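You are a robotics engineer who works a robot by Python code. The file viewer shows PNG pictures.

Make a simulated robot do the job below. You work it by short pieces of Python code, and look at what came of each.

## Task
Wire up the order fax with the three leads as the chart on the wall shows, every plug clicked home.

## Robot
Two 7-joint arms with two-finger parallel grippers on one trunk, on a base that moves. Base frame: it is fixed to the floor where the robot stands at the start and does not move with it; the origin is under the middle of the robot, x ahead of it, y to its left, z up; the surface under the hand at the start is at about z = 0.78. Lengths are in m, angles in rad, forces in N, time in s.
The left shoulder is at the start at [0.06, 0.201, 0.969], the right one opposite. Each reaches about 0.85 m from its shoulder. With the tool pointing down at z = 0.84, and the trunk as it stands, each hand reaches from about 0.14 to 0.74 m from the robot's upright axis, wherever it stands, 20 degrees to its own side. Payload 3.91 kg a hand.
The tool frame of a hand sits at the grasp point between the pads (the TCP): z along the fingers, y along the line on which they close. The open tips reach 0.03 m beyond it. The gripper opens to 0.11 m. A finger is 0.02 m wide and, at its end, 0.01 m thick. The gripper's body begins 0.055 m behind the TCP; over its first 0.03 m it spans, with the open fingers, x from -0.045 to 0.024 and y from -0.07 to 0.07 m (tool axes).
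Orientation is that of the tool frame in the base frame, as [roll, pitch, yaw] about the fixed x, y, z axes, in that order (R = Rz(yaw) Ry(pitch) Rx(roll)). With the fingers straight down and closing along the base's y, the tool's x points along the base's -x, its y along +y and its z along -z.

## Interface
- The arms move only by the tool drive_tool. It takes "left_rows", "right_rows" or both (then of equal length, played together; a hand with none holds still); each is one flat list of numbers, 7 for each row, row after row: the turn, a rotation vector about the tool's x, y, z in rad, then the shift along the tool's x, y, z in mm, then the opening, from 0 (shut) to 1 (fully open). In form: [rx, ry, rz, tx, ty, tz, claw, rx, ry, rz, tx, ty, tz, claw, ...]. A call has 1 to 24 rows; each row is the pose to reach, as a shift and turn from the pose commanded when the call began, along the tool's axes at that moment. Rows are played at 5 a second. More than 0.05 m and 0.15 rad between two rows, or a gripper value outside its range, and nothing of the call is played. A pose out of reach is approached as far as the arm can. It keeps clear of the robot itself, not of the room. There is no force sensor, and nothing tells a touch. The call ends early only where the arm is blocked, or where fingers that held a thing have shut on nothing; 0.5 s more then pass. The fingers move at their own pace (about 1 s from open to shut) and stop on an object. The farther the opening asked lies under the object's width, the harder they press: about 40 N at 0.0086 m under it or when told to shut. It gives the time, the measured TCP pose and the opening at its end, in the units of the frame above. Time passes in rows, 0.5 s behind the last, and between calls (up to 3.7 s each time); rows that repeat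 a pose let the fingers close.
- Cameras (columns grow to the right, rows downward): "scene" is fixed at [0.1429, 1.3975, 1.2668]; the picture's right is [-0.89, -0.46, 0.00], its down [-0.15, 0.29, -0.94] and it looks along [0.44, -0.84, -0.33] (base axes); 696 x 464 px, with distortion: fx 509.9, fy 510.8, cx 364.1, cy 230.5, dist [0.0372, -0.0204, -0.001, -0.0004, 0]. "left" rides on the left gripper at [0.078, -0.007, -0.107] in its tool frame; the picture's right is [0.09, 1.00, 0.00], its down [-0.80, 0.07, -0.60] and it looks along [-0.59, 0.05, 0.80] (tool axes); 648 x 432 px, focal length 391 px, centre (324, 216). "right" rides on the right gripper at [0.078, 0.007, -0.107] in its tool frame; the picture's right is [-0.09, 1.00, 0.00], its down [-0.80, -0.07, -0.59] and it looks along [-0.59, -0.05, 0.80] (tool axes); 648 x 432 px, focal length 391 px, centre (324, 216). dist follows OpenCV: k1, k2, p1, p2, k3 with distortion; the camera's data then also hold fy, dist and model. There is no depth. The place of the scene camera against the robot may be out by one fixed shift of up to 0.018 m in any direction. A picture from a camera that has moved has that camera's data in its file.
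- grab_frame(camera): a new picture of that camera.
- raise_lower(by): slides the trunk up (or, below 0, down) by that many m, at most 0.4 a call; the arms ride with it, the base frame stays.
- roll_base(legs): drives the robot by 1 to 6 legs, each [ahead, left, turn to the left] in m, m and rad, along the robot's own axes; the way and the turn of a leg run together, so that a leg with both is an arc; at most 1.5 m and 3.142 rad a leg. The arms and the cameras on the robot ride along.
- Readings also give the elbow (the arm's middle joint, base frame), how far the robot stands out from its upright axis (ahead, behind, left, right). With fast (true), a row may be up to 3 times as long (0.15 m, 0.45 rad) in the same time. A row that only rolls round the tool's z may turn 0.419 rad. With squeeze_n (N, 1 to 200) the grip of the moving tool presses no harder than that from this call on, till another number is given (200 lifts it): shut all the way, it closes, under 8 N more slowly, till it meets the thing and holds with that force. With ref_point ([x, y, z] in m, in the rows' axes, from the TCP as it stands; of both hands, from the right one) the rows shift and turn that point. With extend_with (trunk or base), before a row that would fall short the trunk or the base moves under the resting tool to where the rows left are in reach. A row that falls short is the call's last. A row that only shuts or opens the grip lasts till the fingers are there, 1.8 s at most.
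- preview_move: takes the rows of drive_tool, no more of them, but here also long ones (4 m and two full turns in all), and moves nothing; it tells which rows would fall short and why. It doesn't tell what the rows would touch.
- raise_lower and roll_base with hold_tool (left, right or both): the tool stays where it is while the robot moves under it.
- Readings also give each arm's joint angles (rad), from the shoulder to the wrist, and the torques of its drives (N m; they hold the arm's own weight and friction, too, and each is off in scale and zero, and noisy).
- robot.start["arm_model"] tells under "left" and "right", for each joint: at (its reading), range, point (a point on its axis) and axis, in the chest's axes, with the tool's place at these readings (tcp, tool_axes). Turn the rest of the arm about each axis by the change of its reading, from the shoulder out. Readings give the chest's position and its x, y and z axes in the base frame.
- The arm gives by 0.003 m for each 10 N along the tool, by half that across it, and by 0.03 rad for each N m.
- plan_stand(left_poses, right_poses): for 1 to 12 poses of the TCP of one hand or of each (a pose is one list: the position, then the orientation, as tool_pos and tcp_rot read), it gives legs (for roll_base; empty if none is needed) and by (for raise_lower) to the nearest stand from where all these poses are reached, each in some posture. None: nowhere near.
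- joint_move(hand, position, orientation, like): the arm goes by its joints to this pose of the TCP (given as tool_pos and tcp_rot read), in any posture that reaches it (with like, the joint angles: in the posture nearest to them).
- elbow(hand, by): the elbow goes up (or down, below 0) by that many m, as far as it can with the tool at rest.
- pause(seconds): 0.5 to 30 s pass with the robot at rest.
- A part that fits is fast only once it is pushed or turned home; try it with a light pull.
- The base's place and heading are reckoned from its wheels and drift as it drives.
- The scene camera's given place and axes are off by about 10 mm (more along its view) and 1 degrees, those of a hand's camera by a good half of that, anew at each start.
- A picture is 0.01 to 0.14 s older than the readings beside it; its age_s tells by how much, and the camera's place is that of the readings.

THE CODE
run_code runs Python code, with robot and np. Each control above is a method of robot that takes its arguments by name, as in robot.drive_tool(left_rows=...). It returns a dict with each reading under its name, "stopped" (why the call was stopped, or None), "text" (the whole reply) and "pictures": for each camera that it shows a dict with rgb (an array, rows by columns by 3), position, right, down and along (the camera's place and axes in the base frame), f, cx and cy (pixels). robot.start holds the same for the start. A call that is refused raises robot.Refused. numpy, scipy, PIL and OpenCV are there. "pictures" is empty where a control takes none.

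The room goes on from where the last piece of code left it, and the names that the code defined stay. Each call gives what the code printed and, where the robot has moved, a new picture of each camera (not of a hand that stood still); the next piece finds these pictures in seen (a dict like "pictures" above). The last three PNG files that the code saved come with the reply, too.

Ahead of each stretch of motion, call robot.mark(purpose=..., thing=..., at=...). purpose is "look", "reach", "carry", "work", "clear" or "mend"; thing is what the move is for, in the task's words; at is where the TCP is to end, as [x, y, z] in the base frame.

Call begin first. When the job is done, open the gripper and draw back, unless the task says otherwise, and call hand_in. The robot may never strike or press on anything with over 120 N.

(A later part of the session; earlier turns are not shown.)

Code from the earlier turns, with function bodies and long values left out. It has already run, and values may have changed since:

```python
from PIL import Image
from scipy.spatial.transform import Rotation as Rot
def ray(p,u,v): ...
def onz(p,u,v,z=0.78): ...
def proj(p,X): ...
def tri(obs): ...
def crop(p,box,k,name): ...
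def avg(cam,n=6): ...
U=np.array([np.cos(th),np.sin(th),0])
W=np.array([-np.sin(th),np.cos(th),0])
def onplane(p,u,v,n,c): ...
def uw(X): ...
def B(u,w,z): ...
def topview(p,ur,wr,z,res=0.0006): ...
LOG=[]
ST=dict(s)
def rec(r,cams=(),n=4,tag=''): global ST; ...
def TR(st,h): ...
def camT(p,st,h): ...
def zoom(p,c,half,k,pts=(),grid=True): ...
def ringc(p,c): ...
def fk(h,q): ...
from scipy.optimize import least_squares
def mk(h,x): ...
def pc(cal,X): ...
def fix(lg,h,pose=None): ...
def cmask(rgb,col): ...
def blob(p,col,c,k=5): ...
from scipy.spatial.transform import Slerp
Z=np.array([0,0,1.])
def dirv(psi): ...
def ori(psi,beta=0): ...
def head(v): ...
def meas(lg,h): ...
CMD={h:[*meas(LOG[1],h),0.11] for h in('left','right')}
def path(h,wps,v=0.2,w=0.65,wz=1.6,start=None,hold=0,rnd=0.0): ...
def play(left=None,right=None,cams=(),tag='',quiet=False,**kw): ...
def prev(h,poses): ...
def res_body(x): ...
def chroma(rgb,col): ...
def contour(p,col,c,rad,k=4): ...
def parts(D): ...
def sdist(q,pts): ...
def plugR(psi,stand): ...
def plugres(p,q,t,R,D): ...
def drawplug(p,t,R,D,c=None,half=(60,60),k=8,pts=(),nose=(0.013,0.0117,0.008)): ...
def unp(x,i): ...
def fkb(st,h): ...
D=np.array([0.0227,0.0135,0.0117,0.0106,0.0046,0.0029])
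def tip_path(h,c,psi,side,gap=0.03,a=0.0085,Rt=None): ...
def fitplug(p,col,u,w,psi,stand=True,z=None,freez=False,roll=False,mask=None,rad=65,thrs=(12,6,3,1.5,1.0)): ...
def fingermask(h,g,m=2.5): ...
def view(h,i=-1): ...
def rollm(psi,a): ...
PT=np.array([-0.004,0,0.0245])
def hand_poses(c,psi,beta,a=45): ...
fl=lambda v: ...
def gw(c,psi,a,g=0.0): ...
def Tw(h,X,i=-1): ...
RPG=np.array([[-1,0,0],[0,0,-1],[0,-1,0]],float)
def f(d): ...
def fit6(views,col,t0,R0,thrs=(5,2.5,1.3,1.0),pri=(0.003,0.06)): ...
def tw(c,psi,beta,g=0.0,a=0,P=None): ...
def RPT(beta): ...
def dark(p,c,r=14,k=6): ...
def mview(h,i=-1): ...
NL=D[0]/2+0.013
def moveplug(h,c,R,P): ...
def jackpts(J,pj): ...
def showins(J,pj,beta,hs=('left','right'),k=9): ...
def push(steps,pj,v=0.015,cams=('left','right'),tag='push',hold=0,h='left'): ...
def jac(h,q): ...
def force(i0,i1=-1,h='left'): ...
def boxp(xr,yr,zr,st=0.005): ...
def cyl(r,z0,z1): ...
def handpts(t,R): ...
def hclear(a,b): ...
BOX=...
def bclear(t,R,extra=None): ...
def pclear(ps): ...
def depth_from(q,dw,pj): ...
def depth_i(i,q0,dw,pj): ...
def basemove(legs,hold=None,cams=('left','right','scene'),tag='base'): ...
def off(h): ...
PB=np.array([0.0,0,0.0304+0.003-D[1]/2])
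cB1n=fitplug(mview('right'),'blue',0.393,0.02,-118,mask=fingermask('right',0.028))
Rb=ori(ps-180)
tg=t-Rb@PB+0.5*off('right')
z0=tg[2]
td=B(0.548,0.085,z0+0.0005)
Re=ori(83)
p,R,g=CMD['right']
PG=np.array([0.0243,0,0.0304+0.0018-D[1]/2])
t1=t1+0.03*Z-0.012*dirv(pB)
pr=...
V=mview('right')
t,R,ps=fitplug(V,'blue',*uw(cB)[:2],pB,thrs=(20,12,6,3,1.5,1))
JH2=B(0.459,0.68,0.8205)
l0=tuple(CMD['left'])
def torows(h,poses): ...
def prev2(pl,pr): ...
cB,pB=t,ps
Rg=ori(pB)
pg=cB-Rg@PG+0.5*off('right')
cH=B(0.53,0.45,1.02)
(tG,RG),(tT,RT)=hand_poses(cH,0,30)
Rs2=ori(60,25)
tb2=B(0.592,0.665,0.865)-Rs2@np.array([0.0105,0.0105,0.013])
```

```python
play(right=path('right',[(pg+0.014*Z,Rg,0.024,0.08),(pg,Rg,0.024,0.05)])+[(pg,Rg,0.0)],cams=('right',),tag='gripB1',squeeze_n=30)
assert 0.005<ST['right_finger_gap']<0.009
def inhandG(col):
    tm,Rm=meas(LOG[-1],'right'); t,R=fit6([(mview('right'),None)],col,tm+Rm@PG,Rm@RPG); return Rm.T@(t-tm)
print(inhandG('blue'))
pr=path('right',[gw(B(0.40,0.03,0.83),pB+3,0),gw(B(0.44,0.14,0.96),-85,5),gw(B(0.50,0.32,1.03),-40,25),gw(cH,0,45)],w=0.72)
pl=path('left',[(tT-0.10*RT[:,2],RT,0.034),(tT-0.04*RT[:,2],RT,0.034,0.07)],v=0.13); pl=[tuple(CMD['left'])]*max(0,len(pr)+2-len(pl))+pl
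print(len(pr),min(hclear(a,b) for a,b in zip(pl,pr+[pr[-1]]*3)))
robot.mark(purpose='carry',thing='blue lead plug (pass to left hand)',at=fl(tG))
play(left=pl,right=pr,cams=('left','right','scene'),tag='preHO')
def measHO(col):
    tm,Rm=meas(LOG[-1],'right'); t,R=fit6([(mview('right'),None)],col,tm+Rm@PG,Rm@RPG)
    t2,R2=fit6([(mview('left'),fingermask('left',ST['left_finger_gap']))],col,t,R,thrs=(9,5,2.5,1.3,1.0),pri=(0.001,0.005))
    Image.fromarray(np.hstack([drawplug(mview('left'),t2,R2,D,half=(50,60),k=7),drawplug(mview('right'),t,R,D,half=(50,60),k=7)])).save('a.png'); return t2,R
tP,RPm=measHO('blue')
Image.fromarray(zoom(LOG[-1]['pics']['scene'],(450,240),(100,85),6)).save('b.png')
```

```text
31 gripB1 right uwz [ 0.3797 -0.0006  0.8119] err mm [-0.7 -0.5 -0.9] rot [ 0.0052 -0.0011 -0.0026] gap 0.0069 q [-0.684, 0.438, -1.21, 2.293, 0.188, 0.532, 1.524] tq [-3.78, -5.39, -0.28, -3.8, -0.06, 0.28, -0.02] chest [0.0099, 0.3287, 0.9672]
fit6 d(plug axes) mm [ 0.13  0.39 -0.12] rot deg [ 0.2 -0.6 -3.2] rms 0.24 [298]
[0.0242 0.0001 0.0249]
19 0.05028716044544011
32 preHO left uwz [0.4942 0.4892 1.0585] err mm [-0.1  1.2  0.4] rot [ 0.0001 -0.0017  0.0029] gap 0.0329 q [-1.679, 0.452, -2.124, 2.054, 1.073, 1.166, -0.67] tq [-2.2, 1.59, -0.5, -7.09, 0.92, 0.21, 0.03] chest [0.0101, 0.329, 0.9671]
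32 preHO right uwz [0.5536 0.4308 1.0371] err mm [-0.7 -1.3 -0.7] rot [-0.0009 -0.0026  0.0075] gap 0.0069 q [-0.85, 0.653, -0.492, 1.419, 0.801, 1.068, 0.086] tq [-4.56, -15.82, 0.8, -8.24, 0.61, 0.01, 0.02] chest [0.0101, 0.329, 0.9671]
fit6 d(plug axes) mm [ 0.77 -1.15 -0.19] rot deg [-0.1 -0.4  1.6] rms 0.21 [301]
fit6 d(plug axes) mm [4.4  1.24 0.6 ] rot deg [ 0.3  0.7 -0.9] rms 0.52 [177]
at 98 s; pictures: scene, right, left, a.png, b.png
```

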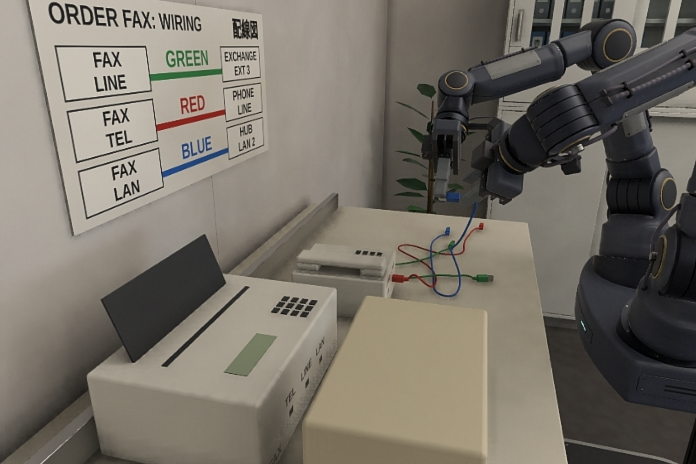

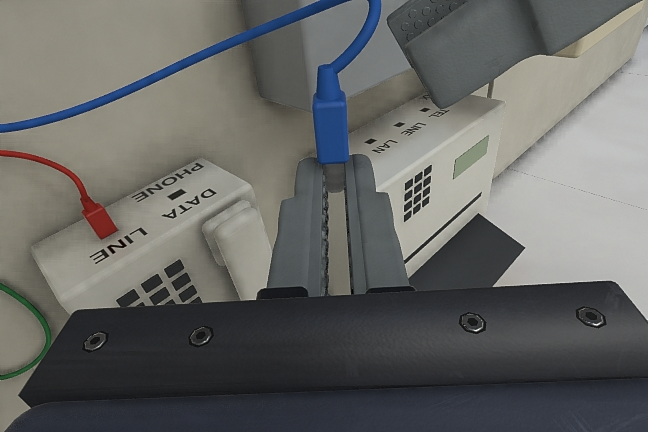

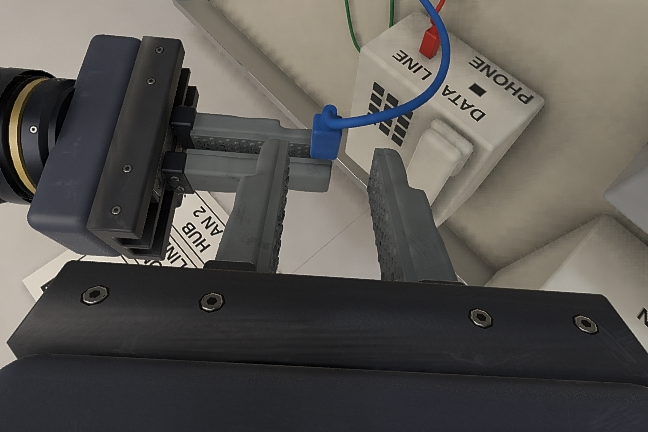

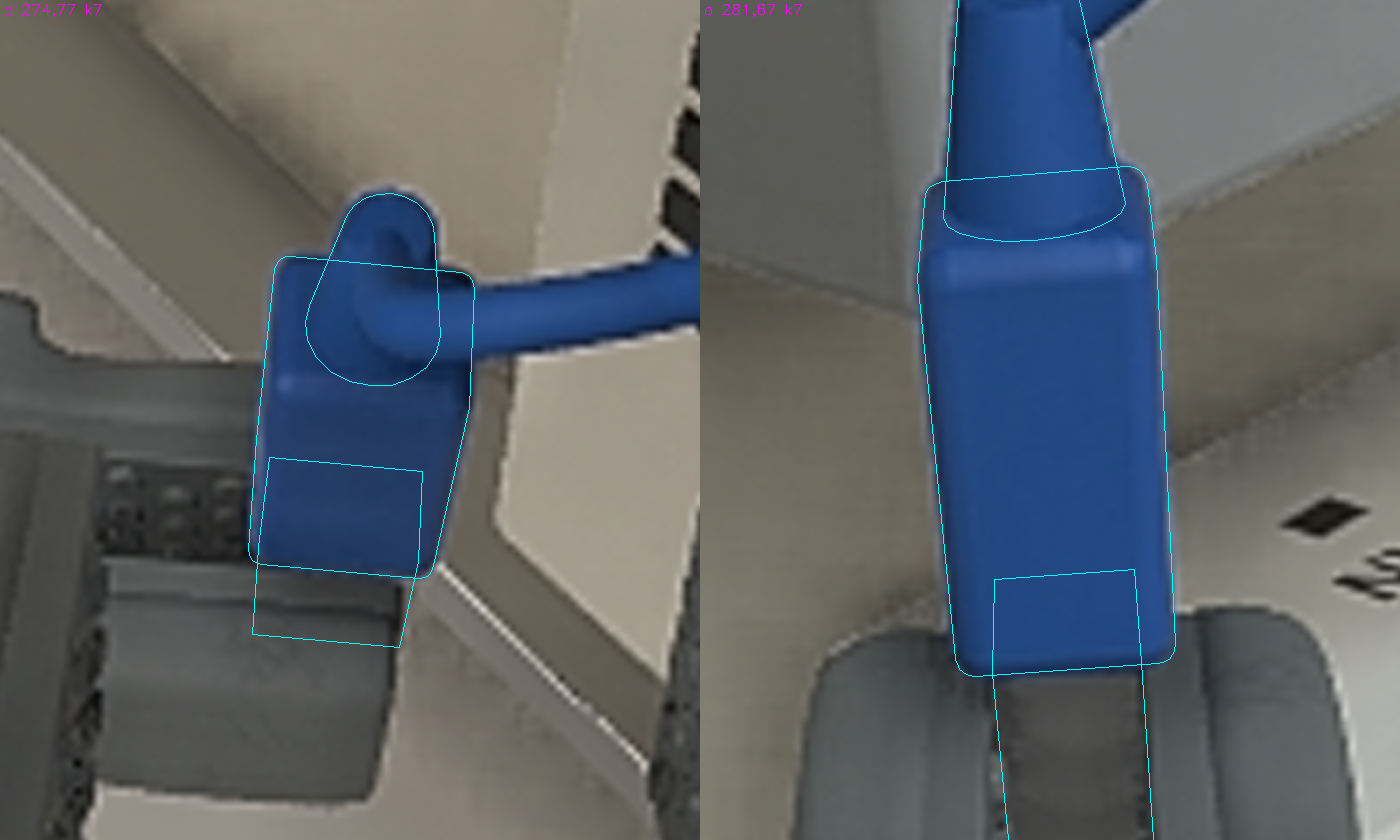

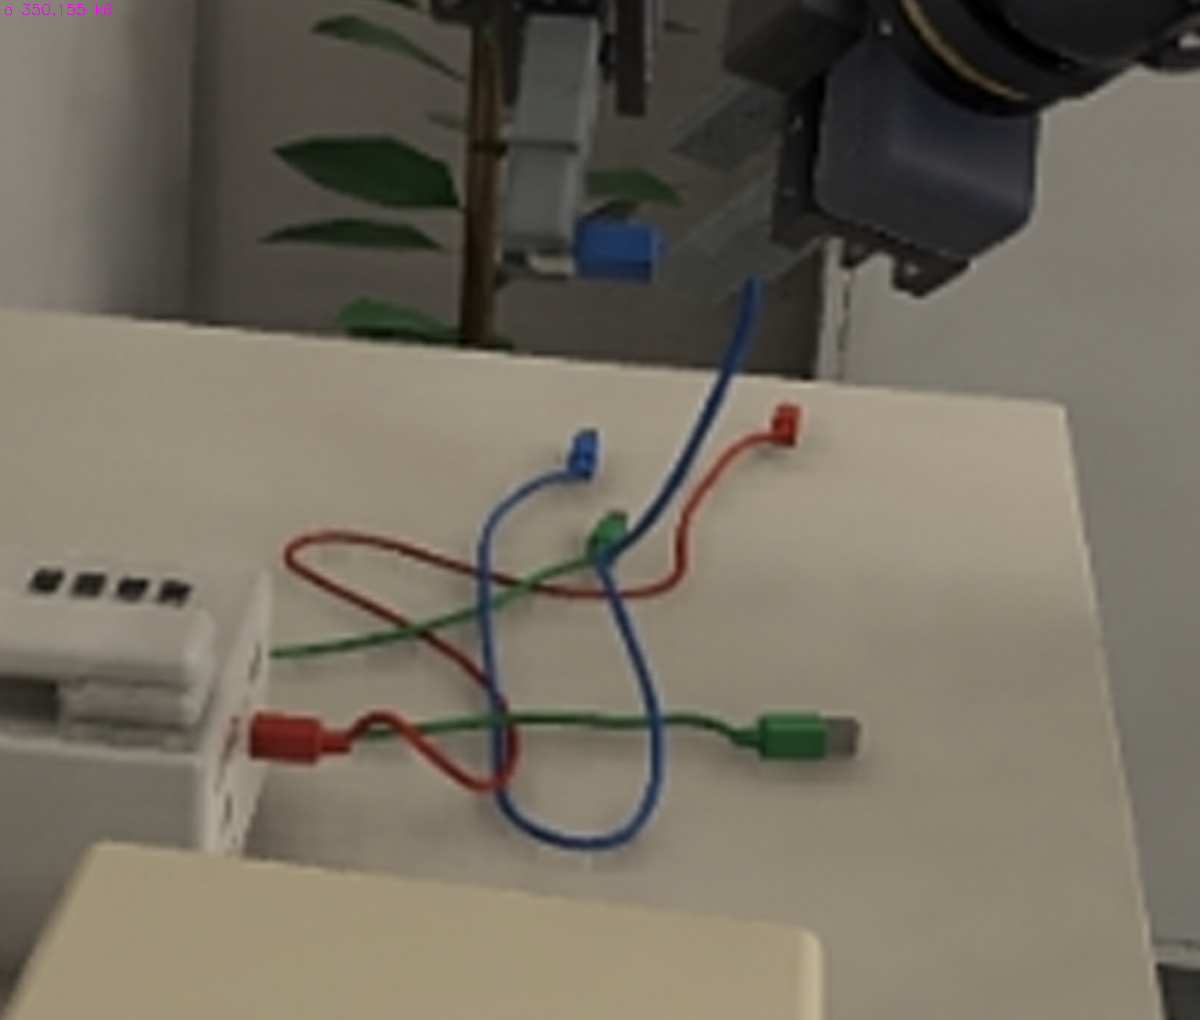

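```python
def measHO(col):
    tm,Rm=meas(LOG[-1],'right'); t,R=fit6([(mview('right'),None)],col,tm+Rm@PG,Rm@RPG,pri=(0.0007,0.02))
    V=mview('left'); t2,R2=fit6([(V,fingermask('left',ST['left_finger_gap']))],col,t,R,thrs=(9,5,2.5,1.3,1.0),pri=(0.001,0.005))
    d=t2-V['position']; t3=V['position']+d/np.linalg.norm(d)*np.linalg.norm(t-V['position'])
    Image.fromarray(np.hstack([drawplug(V,t3,R2,D,half=(50,60),k=7),drawplug(mview('right'),t,R,D,half=(50,60),k=7)])).save('a.png')
    print('corr',np.round(1000*R.T@(t3-t),1)); return t3,R
def take(col,RT,P=None):
    tP,_=measHO(col); tT2=tP-RT@(PT if P is None else P)+off('left')
    robot.mark(purpose='reach',thing=col+' lead plug (take it from the right hand)',at=fl(tT2))
    play(left=path('left',[(tT2,RT,0.026,0.05)])+[(tT2,RT,0.0)],cams=('left','right'),tag='HO',squeeze_n=60)
    Image.fromarray(np.hstack([zoom(LOG[-1]['pics'][h],c,(50,70),7) for h,c in(('left',(327,180)),('right',(329,127)))])).save('a.png')
take('blue',RT)
```

```text
fit6 d(plug axes) mm [ 0.7  -1.01 -0.2 ] rot deg [-0.1 -0.4  0.8] rms 0.24 [301]
fit6 d(plug axes) mm [4.38 1.17 0.56] rot deg [ 0.2  0.6 -0.2] rms 0.45 [177]
corr [ 1.2  1.4 -1.6]
33 HO left uwz [0.5154 0.4623 1.0334] err mm [-0.2  0.1 -0.6] rot [0.0003 0.0034 0.001 ] gap 0.0127 q [-1.576, 0.38, -1.874, 2.072, 1.101, 0.988, -0.668] tq [-3.09, 1.05, -0.44, -6.95, 0.98, 0.2, -0.01] chest [0.0101, 0.329, 0.9673]
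at 101 s; pictures: scene, left, a.png
```

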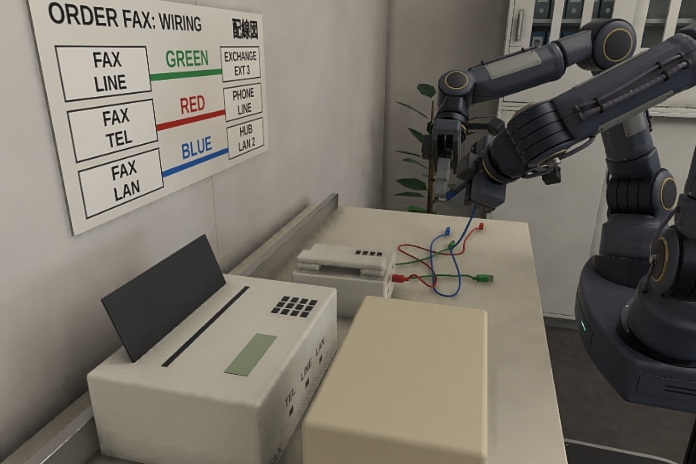

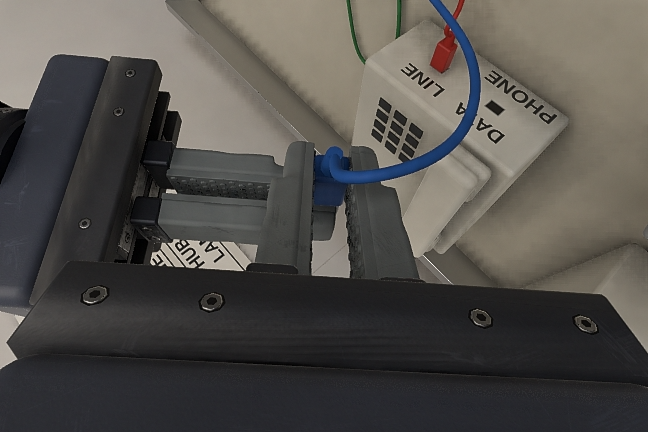

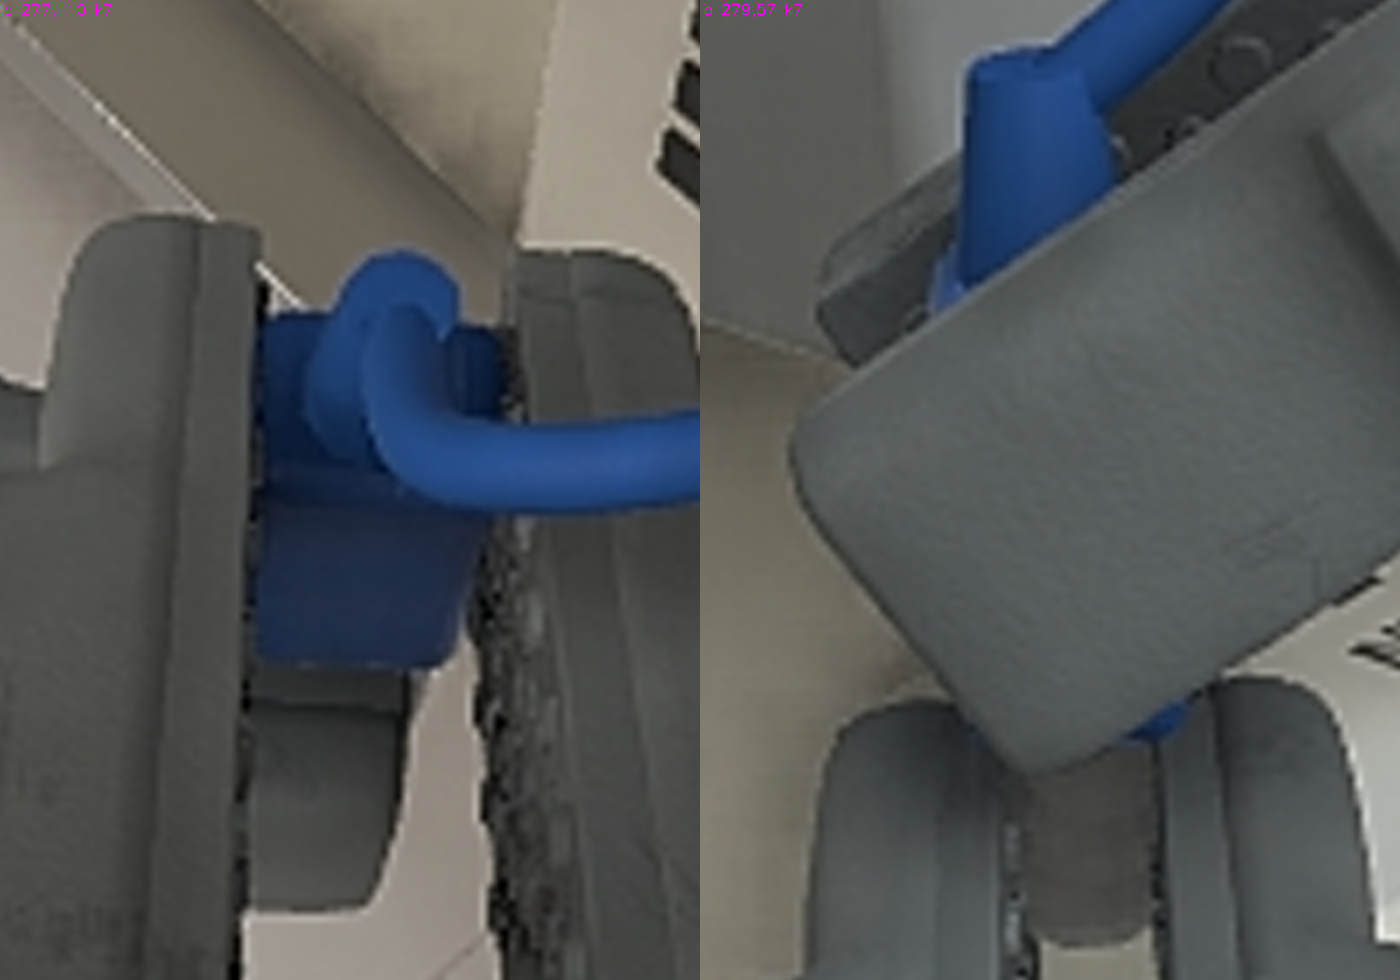

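```python
PIN=np.array([-0.0036,-0.0002,0.0242])
tG,RG,_=CMD['right']; Rs2=ori(60,22); CPB=np.array([0.0105,0.0105,0.011]); tb2=B(0.592,0.675,0.865)-Rs2@CPB
pr=[(tG,RG,0.028)]+path('right',[(tG+0.014*U-0.025*RG[:,2],RG,0.028,0.07),(B(0.60,0.50,1.02),Slerp([0,1],Rot.from_matrix([RG,Rs2]))(0.5).as_matrix(),0.01,0.07),(tb2+0.02*U+0.04*Z,Rs2,0.0,0.13)],start=(tG,RG,0.028))
pl=[tuple(CMD['left'])]*3+path('left',[tw(B(0.42,0.58,0.94),0,30,a=-15,P=PIN),tw(B(0.405,0.675,0.835),0,30,P=PIN)+(0.13,)],v=0.16)
prev2(pl,pr)
robot.mark(purpose='carry',thing='blue lead plug to hub LAN 2',at=fl(tw(JH2-0.012*U,0,30)[0]))
play(left=pl,right=pr,cams=('left','right','scene'),tag='hub1')
```

```text
n 20 hands 0.015 L {'phone': 0.198, 'handset': 0.173, 'hub': 0.055, 'exch': 0.097, 'fax': 0.226, 'tray': 0.327, 'desk': 0.068} R {'phone': 0.116, 'handset': 0.089, 'hub': 0.048, 'exch': 0.101, 'fax': 0.044, 'tray': 0.149, 'desk': 0.134}
right hand would fall short: row 18, 19, 20 (row 18: joint 4 at its end (1 is at the shoulder); short by 0.018 m and 0.052 rad; no clear posture reaches the last pose from here; it does with the base 0.0 m ahead and 0.2 to the left; with extend_with the robot looks for a place from which the rows are in reach)
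34 hub1 left uwz [0.3902 0.6761 0.8524] err mm [ 0.4  0.9 -1.7] rot [0.0005 0.0021 0.0002] gap 0.0127 q [-1.391, 0.171, -2.229, 2.463, 1.061, 0.325, -1.827] tq [-1.58, 5.16, 0.0, -4.11, 0.26, 0.06, -0.03] chest [0.0107, 0.3298, 0.9676]
34 hub1 right uwz [0.6189 0.6344 0.9425] err mm [ -5.  -40.2  23.3] rot [-0.0568 -0.0141  0.1257] gap 0.0003 q [-0.85, 1.538, -0.48, 0.08, 0.4, 1.412, -0.155] tq [-5.92, -27.45, 0.36, -8.42, 0.17, -0.49, 0.02] chest [0.0107, 0.3298, 0.9676]
at 106 s; pictures: scene, right, left
```

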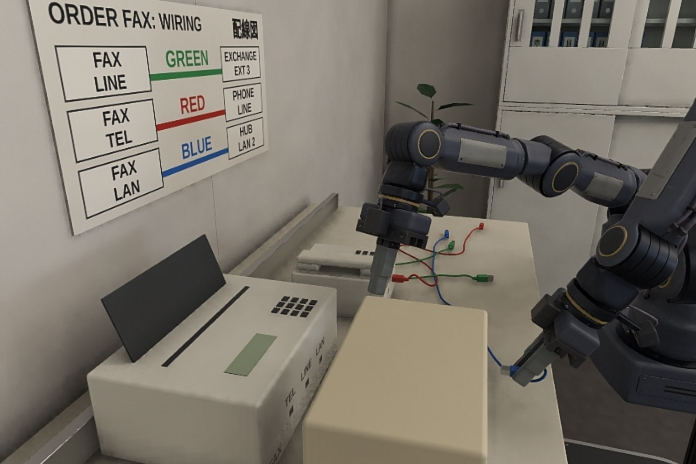

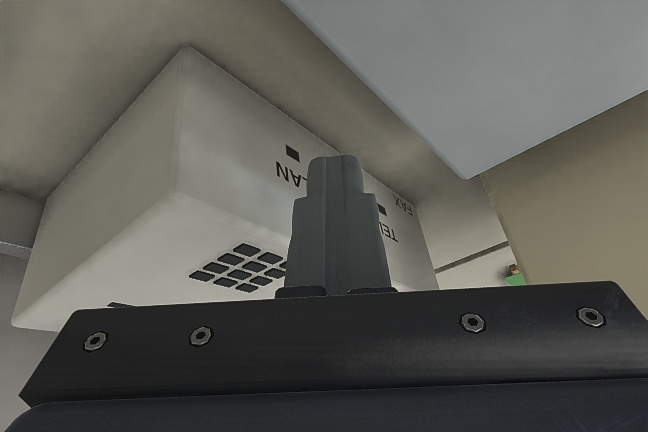

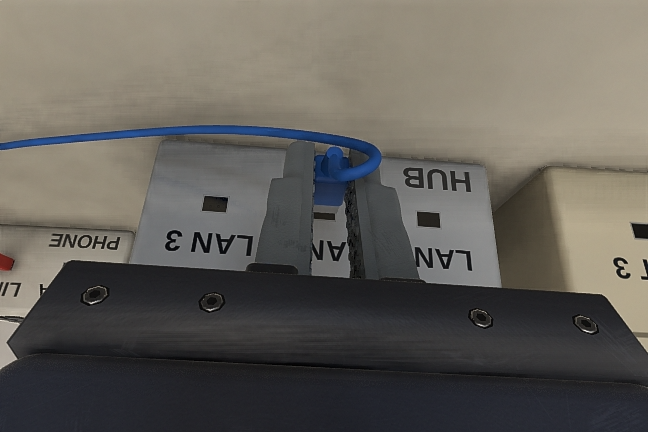

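```python
print(ST['text'][:700])
print(robot.preview_move(right_rows=[0,0,0,0,0,0,0])['text'])
def jackfit(obs,J0,pj0,i=-1,h='left',fixyaw=False):
    """obs: list of (dw, approx pixel)"""
    V=mview(h,i); qs=np.array([dark(V,c,26) for dw,c in obs])
    def f(x): return np.r_[(proj(V,[B(*x[:3])+dw*dirv(x[3]+90) for dw,c in obs])-qs).ravel(),(x[3]-pj0)*(100 if fixyaw else 0.01)]
    so=least_squares(f,np.r_[uw(J0),pj0],x_scale=[1e-3]*3+[1]); print('jack',so.x,so.fun,qs.ravel()); return B(*so.x[:3]),so.x[3]
def nosejack(J,pj,beta):
    tm,Rm=meas(LOG[-1],'left'); tP=tm+Rm@PIN; RP=Rm@RPT(beta); e=1000*plugR(pj,False).T@(tP+RP[:,0]*NL-J)
    print('nose-jack (fwd,left,up) mm',np.round(e,1),'yaw diff %.1f'%(head(RP[:,0])-pj)); return e
J,pj=jackfit([(-0.06,(215,204)),(0.06,(428,219))],JH2,0); nosejack(J,pj,30)
V=mview('left'); a,b=onz(V,165,140),onz(V,480,163); print('bottom edge',uw(a),uw(b),head(b-a)-90)
showins(J,pj,30,hs=('left',))
CMD['right']=[*meas(LOG[-1],'right'),0.0]
VR=mview('right'); print('hub back edge',[uw(onz(VR,*q,0.863)) for q in[(283,2),(380,98),(465,178)]])
Rs2=ori(60,36); tb2=B(0.592,0.672,0.865)-Rs2@CPB
pr=path('right',[(tb2+0.016*U+0.02*Z,Rs2,0,0.08),(tb2+0.008*U,Rs2,0,0.05)]); print(pclear(pr),prev('right',pr))
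```

```text
time: 105.7
left_tool_pos: [0.2216, 0.7486, 0.8524]
left_tcp_rot: [3.141, 0.52, -2.907]
left_finger_gap: 0.0127
left_joint angles: [-1.391, 0.171, -2.229, 2.463, 1.061, 0.325, -1.827]
left_joint torques: [-1.58, 5.16, 0.0, -4.11, 0.26, 0.06, -0.03]
left_elbow: [0.02, 0.5965, 1.2997]
right_tool_pos: [0.4537, 0.7613, 0.9423]
right_tcp_rot: [3.033, 0.39, -1.994]
right_finger_gap: 0.0003
right_joint angles: [-0.85, 1.538, -0.48, 0.08, 0.4, 1.412, -0.155]
right_joint torques: [-5.92, -27.45, 0.36, -8.42, 0.17, -0.49, 0.02]
right_elbow: [0.2782, 0.4212, 1.0643]
right hand out of reach, approached as far as the arm can: row 18 (row 18: joint 4 at its end (1 is at the shoulder); short by 0.02 m and 
every row is in reach
jack [0.4659 0.6779 0.8204 0.128 ] [ 0.     -0.     -0.      0.      0.0013] [214.7098 203.622  428.1047 219.1704]
nose-jack (fwd,left,up) mm [-36.2  -1.9  12.8] yaw diff -0.2
bottom edge [0.4693 0.5818 0.78  ] [0.4662 0.773  0.78  ] 0.951832391898435
nose-jack (fwd,left,up) mm [-36.2  -1.9  12.8]
hub back edge [array([0.6047, 0.6023, 0.863 ]), array([0.6046, 0.6703, 0.863 ]), array([0.6023, 0.7733, 0.863 ])]
{'phone': 0.09, 'handset': 0.079, 'hub': 0.006, 'exch': 0.119, 'fax': 0.045, 'tray': 0.156, 'desk': 0.092} every row is in reach
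at 106 s; pictures: scene, a.png
```

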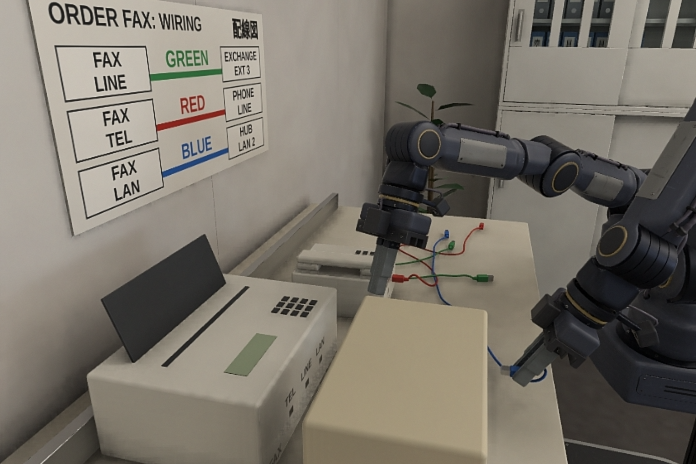

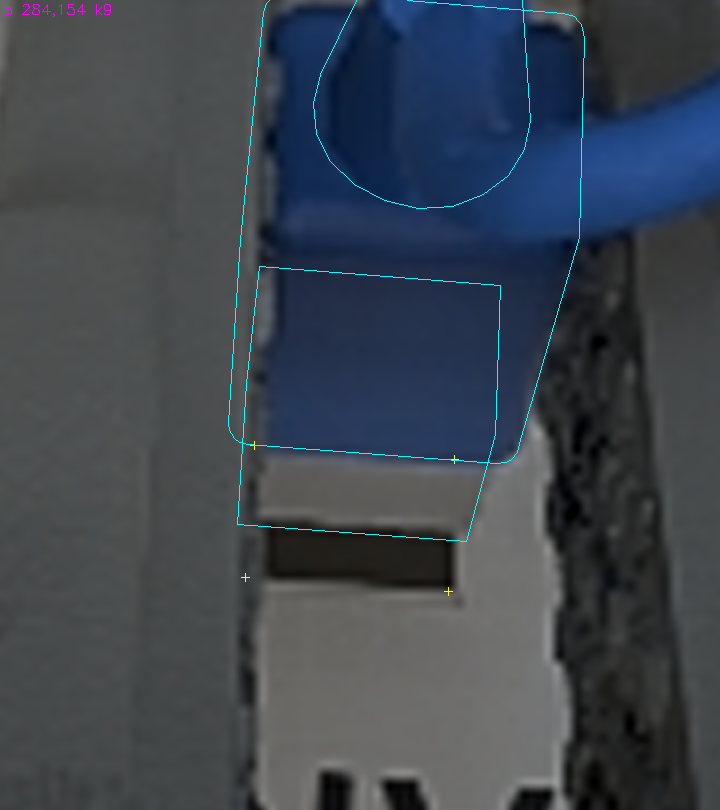

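```python
BOX['hub']=((.466,.606),(.58,.777),(.78,.865)); BOX['exch']=((.46,.606),(.808,1.03),(.78,1.0))
print('fax LAN',uw(onz(VR,*dark(VR,(292,152),16),0.8205)))
pj=0.4; Rj=ori(pj,30); t1=moveplug('left',J-dirv(pj)*(NL+0.004),Rj,PIN)
tb2=B(0.606,0.668,0.864)-Rs2@CPB
pr=path('right',[(tb2+0.014*U+0.02*Z,Rs2,0,0.08),(tb2+0.007*U,Rs2,0,0.05)])
tx=prev('right',pr); print(tx); assert 'every row' in tx
play(left=path('left',[(t1-0.012*dirv(pj),Rj,0,0.05),(t1,Rj,0,0.03)]),right=pr,cams=('left','right','scene'),tag='hub2')
V=mview('left'); J,pj_=jackfit([(dw,proj(V,J+dw*dirv(pj+90))[0]) for dw in(-0.06,0.06)],J,pj); e=nosejack(J,pj,30); showins(J,pj,30,hs=('left',)); i0=len(LOG)-1
```

```text
fax LAN [0.6938 0.7037 0.8205]
every row is in reach
35 hub2 left uwz [0.4227 0.676  0.8408] err mm [ 0.8 -0.8 -0.5] rot [ 0.0005 -0.0046  0.0006] gap 0.0127 q [-1.494, -0.042, -2.147, 2.403, 0.361, 0.094, -1.086] tq [-1.84, 8.07, 0.84, -3.68, 0.12, -0.23, -0.02] chest [0.0106, 0.33, 0.9676]
35 hub2 right uwz [0.621  0.6646 0.8766] err mm [-2.1  0.1 -2.5] rot [0.0016 0.0044 0.0009] gap 0.0003 q [-0.96, 1.419, -0.415, 0.654, 0.426, 0.771, -0.414] tq [-4.83, -25.88, -0.16, -9.24, 0.18, -0.66, -0.02] chest [0.0106, 0.33, 0.9676]
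jack [0.4657 0.6772 0.8212 0.0588] [-0.      0.      0.     -0.     -0.0034] [195.9785 197.1317 449.7544 216.5525]
nose-jack (fwd,left,up) mm [-3.3 -1.1  0.7] yaw diff -0.0
nose-jack (fwd,left,up) mm [-3.3 -1.1  0.7]
at 108 s; pictures: scene, right, left, a.png
```

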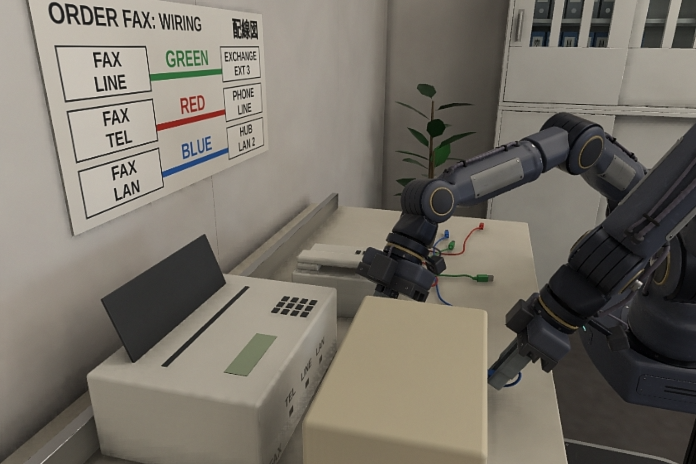

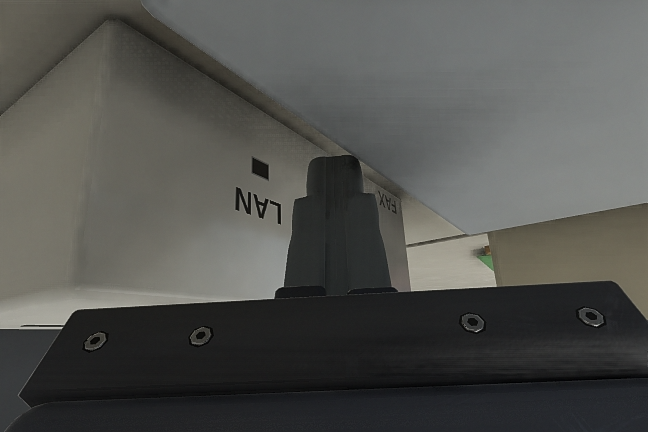

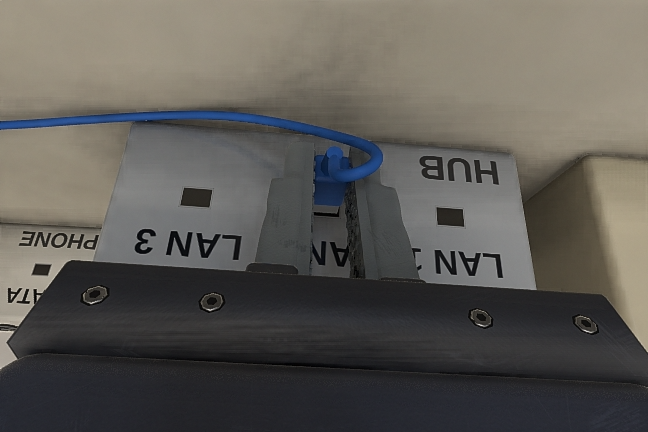

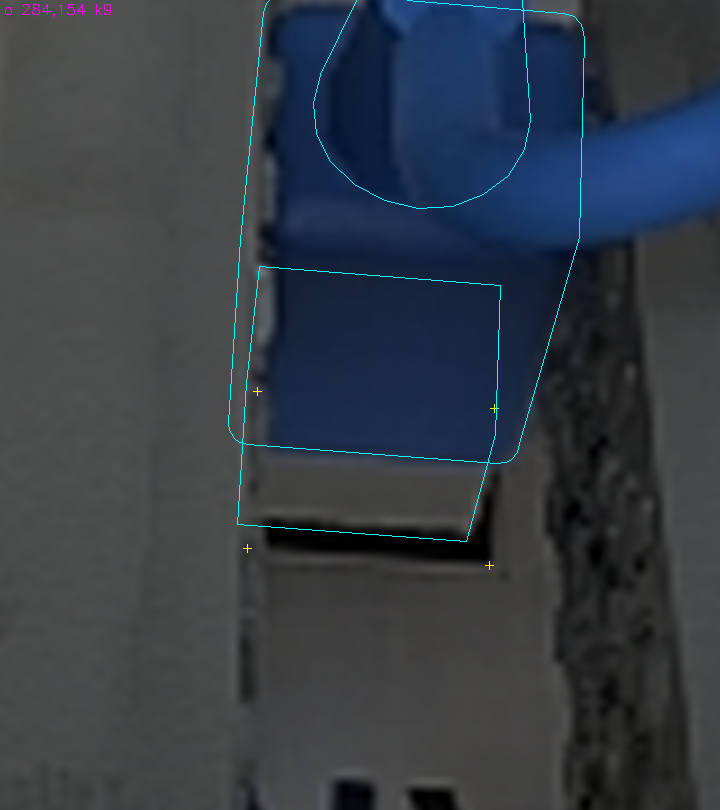

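```python
def push2(steps,pj,dr,tag,v=0.014,cams=('left','right','scene')):
    p,R,g=CMD['left']; wps=[]
    for st_ in steps: p=p+plugR(pj,False)@np.array(st_)*1e-3; wps.append((p,R,g))
    pl=path('left',wps,v=v); pr=None
    if dr is not None:
        q,Rr,gr=CMD['right']; pr=path('right',[(q+dr,Rr,gr,max(0.004,np.linalg.norm(dr)/(0.2*max(1,len(pl)-3))))])
    return play(left=pl,right=pr,cams=cams,tag=tag)
def check(dws,beta,fixyaw=False):
    global J
    V=mview('left'); J,_=jackfit([(dw,proj(V,J+dw*dirv(pj+90))[0]) for dw in dws],J,pj,fixyaw=fixyaw); e=nosejack(J,pj,beta); force(i0); return e
robot.mark(purpose='work',thing='blue plug into hub LAN 2',at=fl(CMD['left'][0]+0.016*dirv(pj)))
push2([(1.5,0.9,-0.6),(14.5,0,0)],pj,-0.005*U,'hub3'); e=check((-0.06,0.06),30); force(i0,h='right')
```

```text
36 hub3 left uwz [0.4358 0.6769 0.8401] err mm [-2.2 -1.  -0.6] rot [0.0021 0.0022 0.0011] gap 0.0127 q [-1.778, -0.082, -2.388, 2.365, -0.126, 0.093, -0.579] tq [-3.7, 8.88, 2.06, -5.95, 0.26, -1.35, -0.02] chest [0.0097, 0.3307, 0.9692]
36 hub3 right uwz [0.6172 0.6657 0.878 ] err mm [-0.9  1.2 -1. ] rot [0.0013 0.0039 0.002 ] gap 0.0003 q [-0.967, 1.41, -0.414, 0.677, 0.426, 0.757, -0.414] tq [-5.28, -25.46, -0.03, -8.58, 0.15, -0.89, -0.02] chest [0.0097, 0.3307, 0.9692]
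jack [0.4676 0.677  0.8207 0.1697] [-0.      0.      0.     -0.     -0.0023] [188.1585 187.2822 457.0358 208.1549]
nose-jack (fwd,left,up) mm [ 7.6 -0.2  0.1] yaw diff -0.1
force by hand (u,w,z) N [ 5.2 -0.2  2.9]
force by hand (u,w,z) N [ 1.4  1.9 -1.8]
at 110 s; pictures: scene, right, left
```

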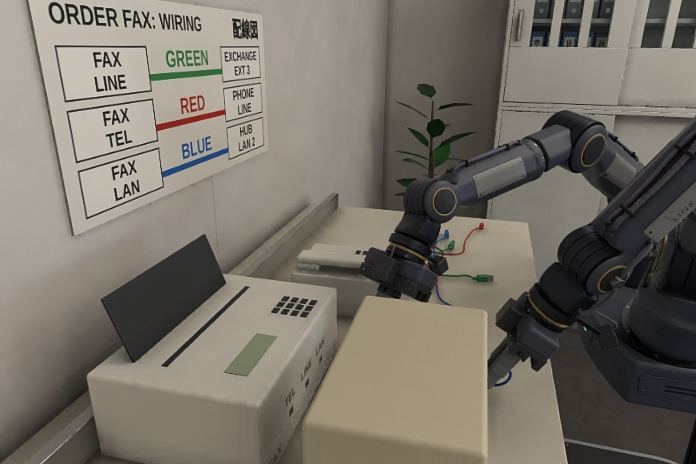

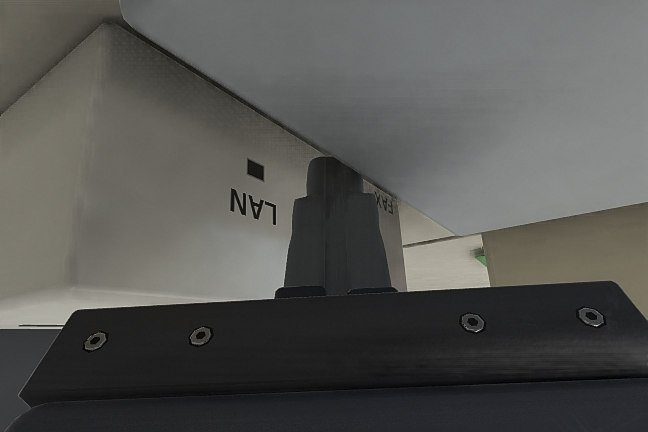

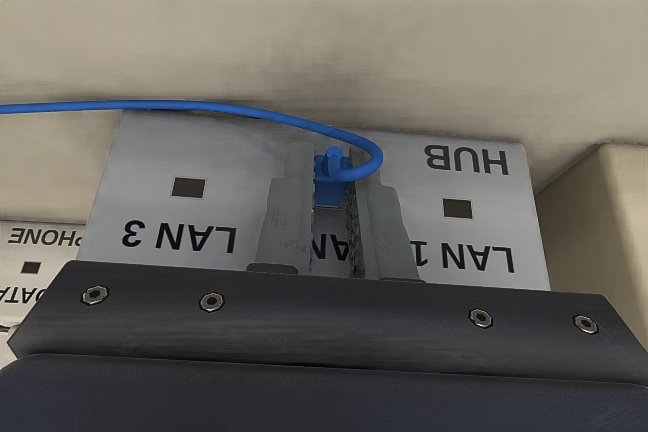

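```python
push2([(8,0,0)],pj,-0.010*U-0.002*Z,'hub4',v=0.01); e=check((-0.06,0.06),30); force(i0,h='right')
Image.fromarray(np.hstack([(255*(zoom(LOG[i]['pics']['left'],(330,185),(20,42),9)/255.)**0.7).astype(np.uint8) for i in (-2,-1)])).save('a.png')
```

```text
37 hub4 left uwz [0.4426 0.6749 0.8405] err mm [-3.3 -3.  -0.2] rot [-0.0022  0.0055 -0.0003] gap 0.0127 q [-1.805, -0.094, -2.389, 2.353, -0.377, 0.101, -0.314] tq [-7.08, 5.81, 3.31, -7.8, 0.25, -2.27, 0.01] chest [0.0096, 0.3306, 0.967]
37 hub4 right uwz [0.6169 0.6616 0.8776] err mm [ 8.8 -2.9  0.5] rot [ 0.0216 -0.0118  0.0024] gap 0.0003 q [-0.991, 1.391, -0.447, 0.738, 0.464, 0.709, -0.433] tq [-16.78, -20.48, 5.27, -3.96, 1.78, 4.88, 0.07] chest [0.0096, 0.3306, 0.967]
jack [ 0.4697  0.6755  0.8212 -0.7482] [-0.      0.0001  0.     -0.0001 -0.0115] [185.4755 181.6408 460.8512 204.87  ]
nose-jack (fwd,left,up) mm [12.4 -0.5 -0.1] yaw diff 0.1
force by hand (u,w,z) N [18.  -1.8 -9.6]
force by hand (u,w,z) N [-28.7  -8.9   0.3]
at 112 s; pictures: scene, right, left, a.png
```

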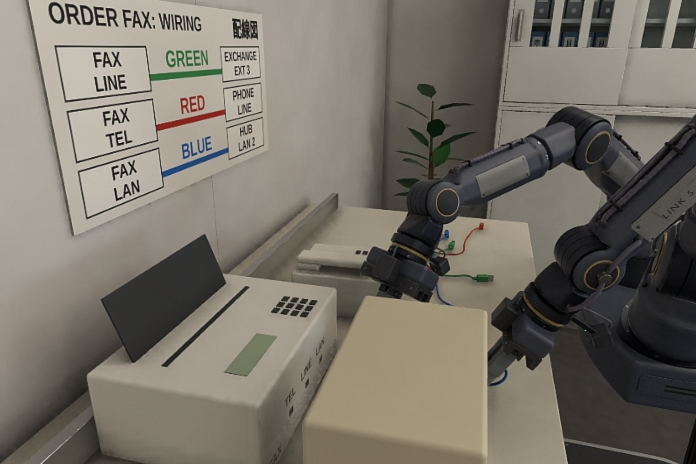

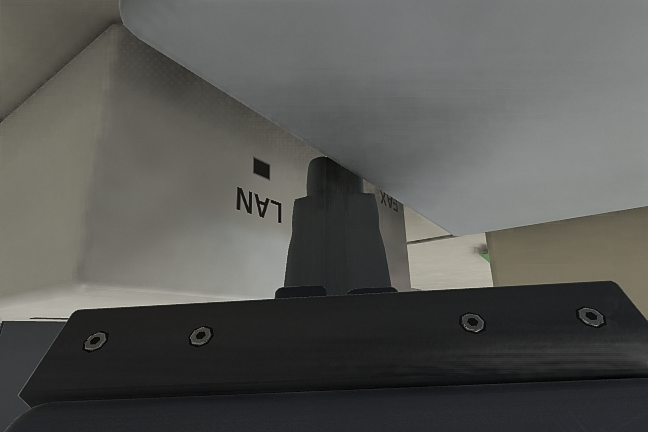

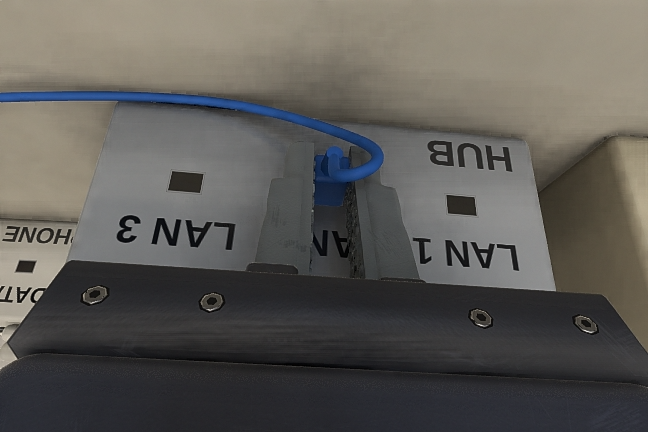

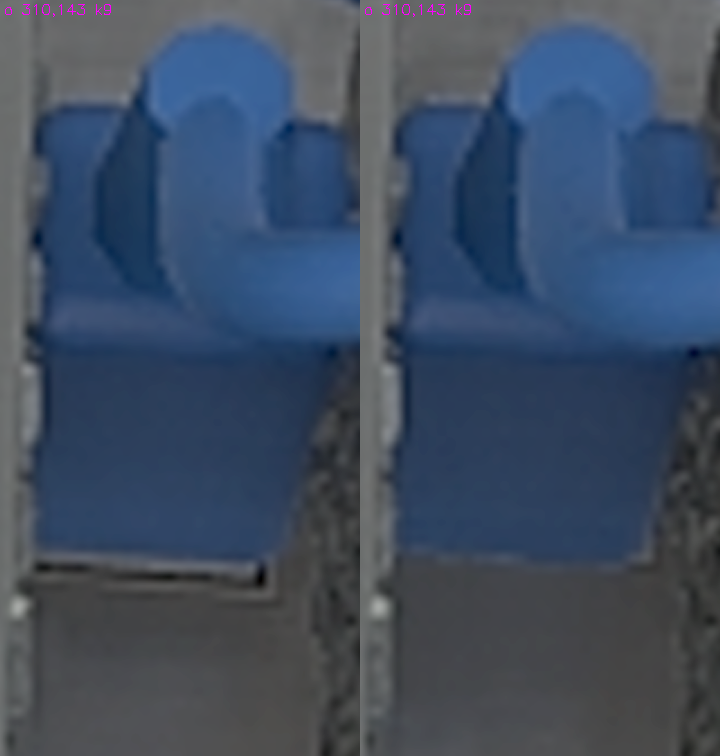

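```python
p,R,g=CMD['left']; q,Rr,_=CMD['right']
robot.mark(purpose='work',thing='blue plug in hub LAN 2 (light pull)',at=fl(p-0.011*dirv(pj)))
play(left=path('left',[(p-0.011*dirv(pj),R,g,0.011)]),right=path('right',[(q+0.016*U+0.003*Z,Rr,0.0,0.05),(q+0.014*U+0.04*Z-0.01*W,Rr,0.0,0.08)]),cams=('left','right','scene'),tag='hubpull')
e=check((-0.06,0.06),30)
```

```text
38 hubpull left uwz [0.4372 0.6784 0.84  ] err mm [ 2.2  0.5 -0.7] rot [ 0.0005 -0.0058  0.0008] gap 0.0127 q [-1.597, -0.094, -2.204, 2.368, -0.272, 0.087, -0.445] tq [-0.88, 9.41, 0.6, -2.43, 0.12, -0.01, 0.0] chest [0.0114, 0.331, 0.9679]
38 hubpull right uwz [0.6208 0.6548 0.9146] err mm [-1.3  0.2 -2.4] rot [0.0003 0.0006 0.0046] gap 0.0003 q [-0.976, 1.346, -0.445, 0.682, 0.447, 0.82, -0.424] tq [-4.84, -25.54, -0.21, -9.21, 0.19, -0.64, 0.04] chest [0.0114, 0.331, 0.9679]
jack [ 0.4647  0.6787  0.821  -0.8287] [-0.      0.0001  0.     -0.0001 -0.0123] [185.5053 181.695  460.5548 205.148 ]
nose-jack (fwd,left,up) mm [12.2 -0.4  0.1] yaw diff -0.1
force by hand (u,w,z) N [-5.5 -0.4  6.3]
at 113 s; pictures: scene, right, left
```

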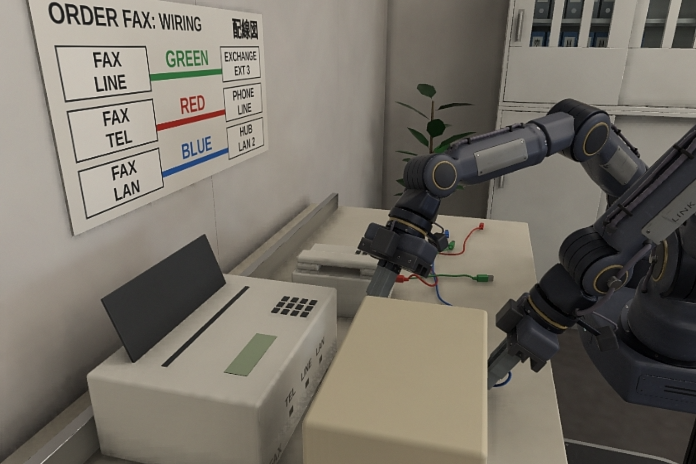

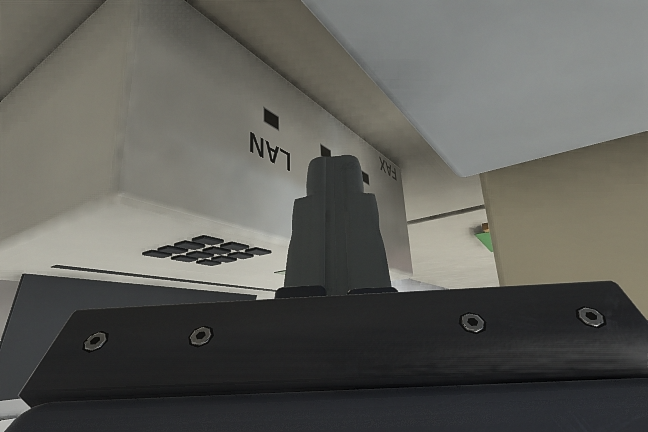

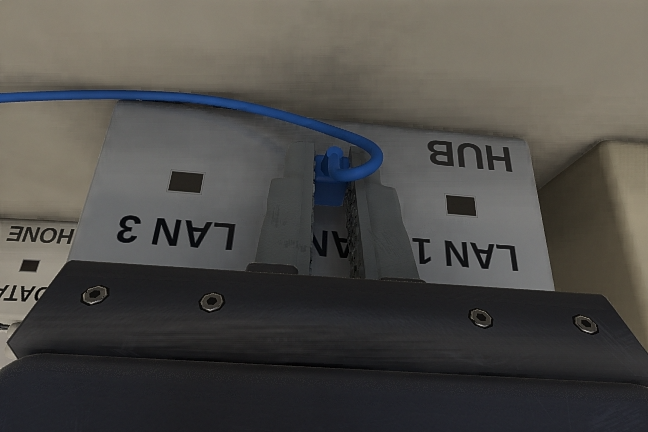

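```python
V=mview('left',34); print('exch front',uw(onz(V,545,167)),uw(onz(V,640,173)))
V=mview('left',35); print('exch front',uw(onz(V,588,156)),uw(onz(V,645,160)),'side',uw(onz(V,530,203)))
A,Bv,C=mview('right',34),mview('right',35),mview('right',38); H=mview('right',32)
X,e=tri([(A,*dark(A,(292,152),16)),(Bv,*dark(Bv,(260,167),22)),(C,*dark(C,(271,118),22)),(H,*dark(H,(369,141),9))]); print('LAN',uw(X),e); JLAN=X
for q in[(369,141),(399,124),(425,110)]: print(uw(onz(H,*dark(H,q,8),X[2])))
for Vv,qs in((A,[(481,178),(528,280)]),(Bv,[(488,236),(496,282)]),(C,[(481,176),(497,280)])):
    print('exch back edge',[uw(onplane(Vv,*q,W,0.814)) for q in qs])
print('fax bottom',[uw(onz(A,*q)) for q in[(190,47),(280,112),(415,205)]])
print('fax top corner',uw(tri([(A,176,191),(C,119,191),(Bv,75,286)])[0]), 'far',uw(onplane(C,412,273,U,0.694)))
Image.fromarray(zoom(C,(240,190),(200,120),3)).save('a.png')
for z in np.arange(0.900,0.912,0.001):
    a,b=[topview(V,(0.70,0.80),(0.60,0.74),z,0.0005)[20:,50:].mean(2).astype(np.float32) for V in(C,H)]
    print(round(z,3),round(np.corrcoef(a.ravel(),b.ravel())[0,1],2),end='; ')
Sn=LOG[38]['pics']['scene']
Image.fromarray((255*(zoom(Sn,(490,290),(130,100),5)/255.)**0.7).astype(np.uint8)).save('b.png')
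```

```text
exch front [0.4646 0.8134 0.78  ] [0.4626 0.8732 0.78  ]
exch front [0.4652 0.8157 0.78  ] [0.4643 0.8469 0.78  ] side [0.5252 0.8192 0.78  ]
LAN [0.6919 0.7014 0.8218] [array([-0.2, -1.3]), array([0.8, 0.8]), array([ 0.7, -1. ]), array([0.5, 1. ])]
[0.6902 0.7005 0.8218]
[0.6899 0.7599 0.8218]
[0.6897 0.8196 0.8218]
exch back edge [array([0.5998, 0.814 , 0.8439]), array([0.5978, 0.814 , 0.9298])]
exch back edge [array([0.6002, 0.814 , 0.856 ]), array([0.6004, 0.814 , 0.8854])]
exch back edge [array([0.5995, 0.814 , 0.85  ]), array([0.6016, 0.814 , 0.9218])]
fax bottom [array([0.6962, 0.6178, 0.78  ]), array([0.6965, 0.6978, 0.78  ]), array([0.6924, 0.9085, 0.78  ])]
fax top corner [0.6949 0.616  0.895 ] far [0.694  0.9061 0.8942]
0.9 0.41; 0.901 0.52; 0.902 0.49; 0.903 0.37; 0.904 0.3; 0.905 0.26; 0.906 0.24; 0.907 0.26; 0.908 0.19; 0.909 0.09; 0.91 0.05; 0.911 0.02; 0.912 0.03;
at 113 s; pictures: a.png, b.png
```

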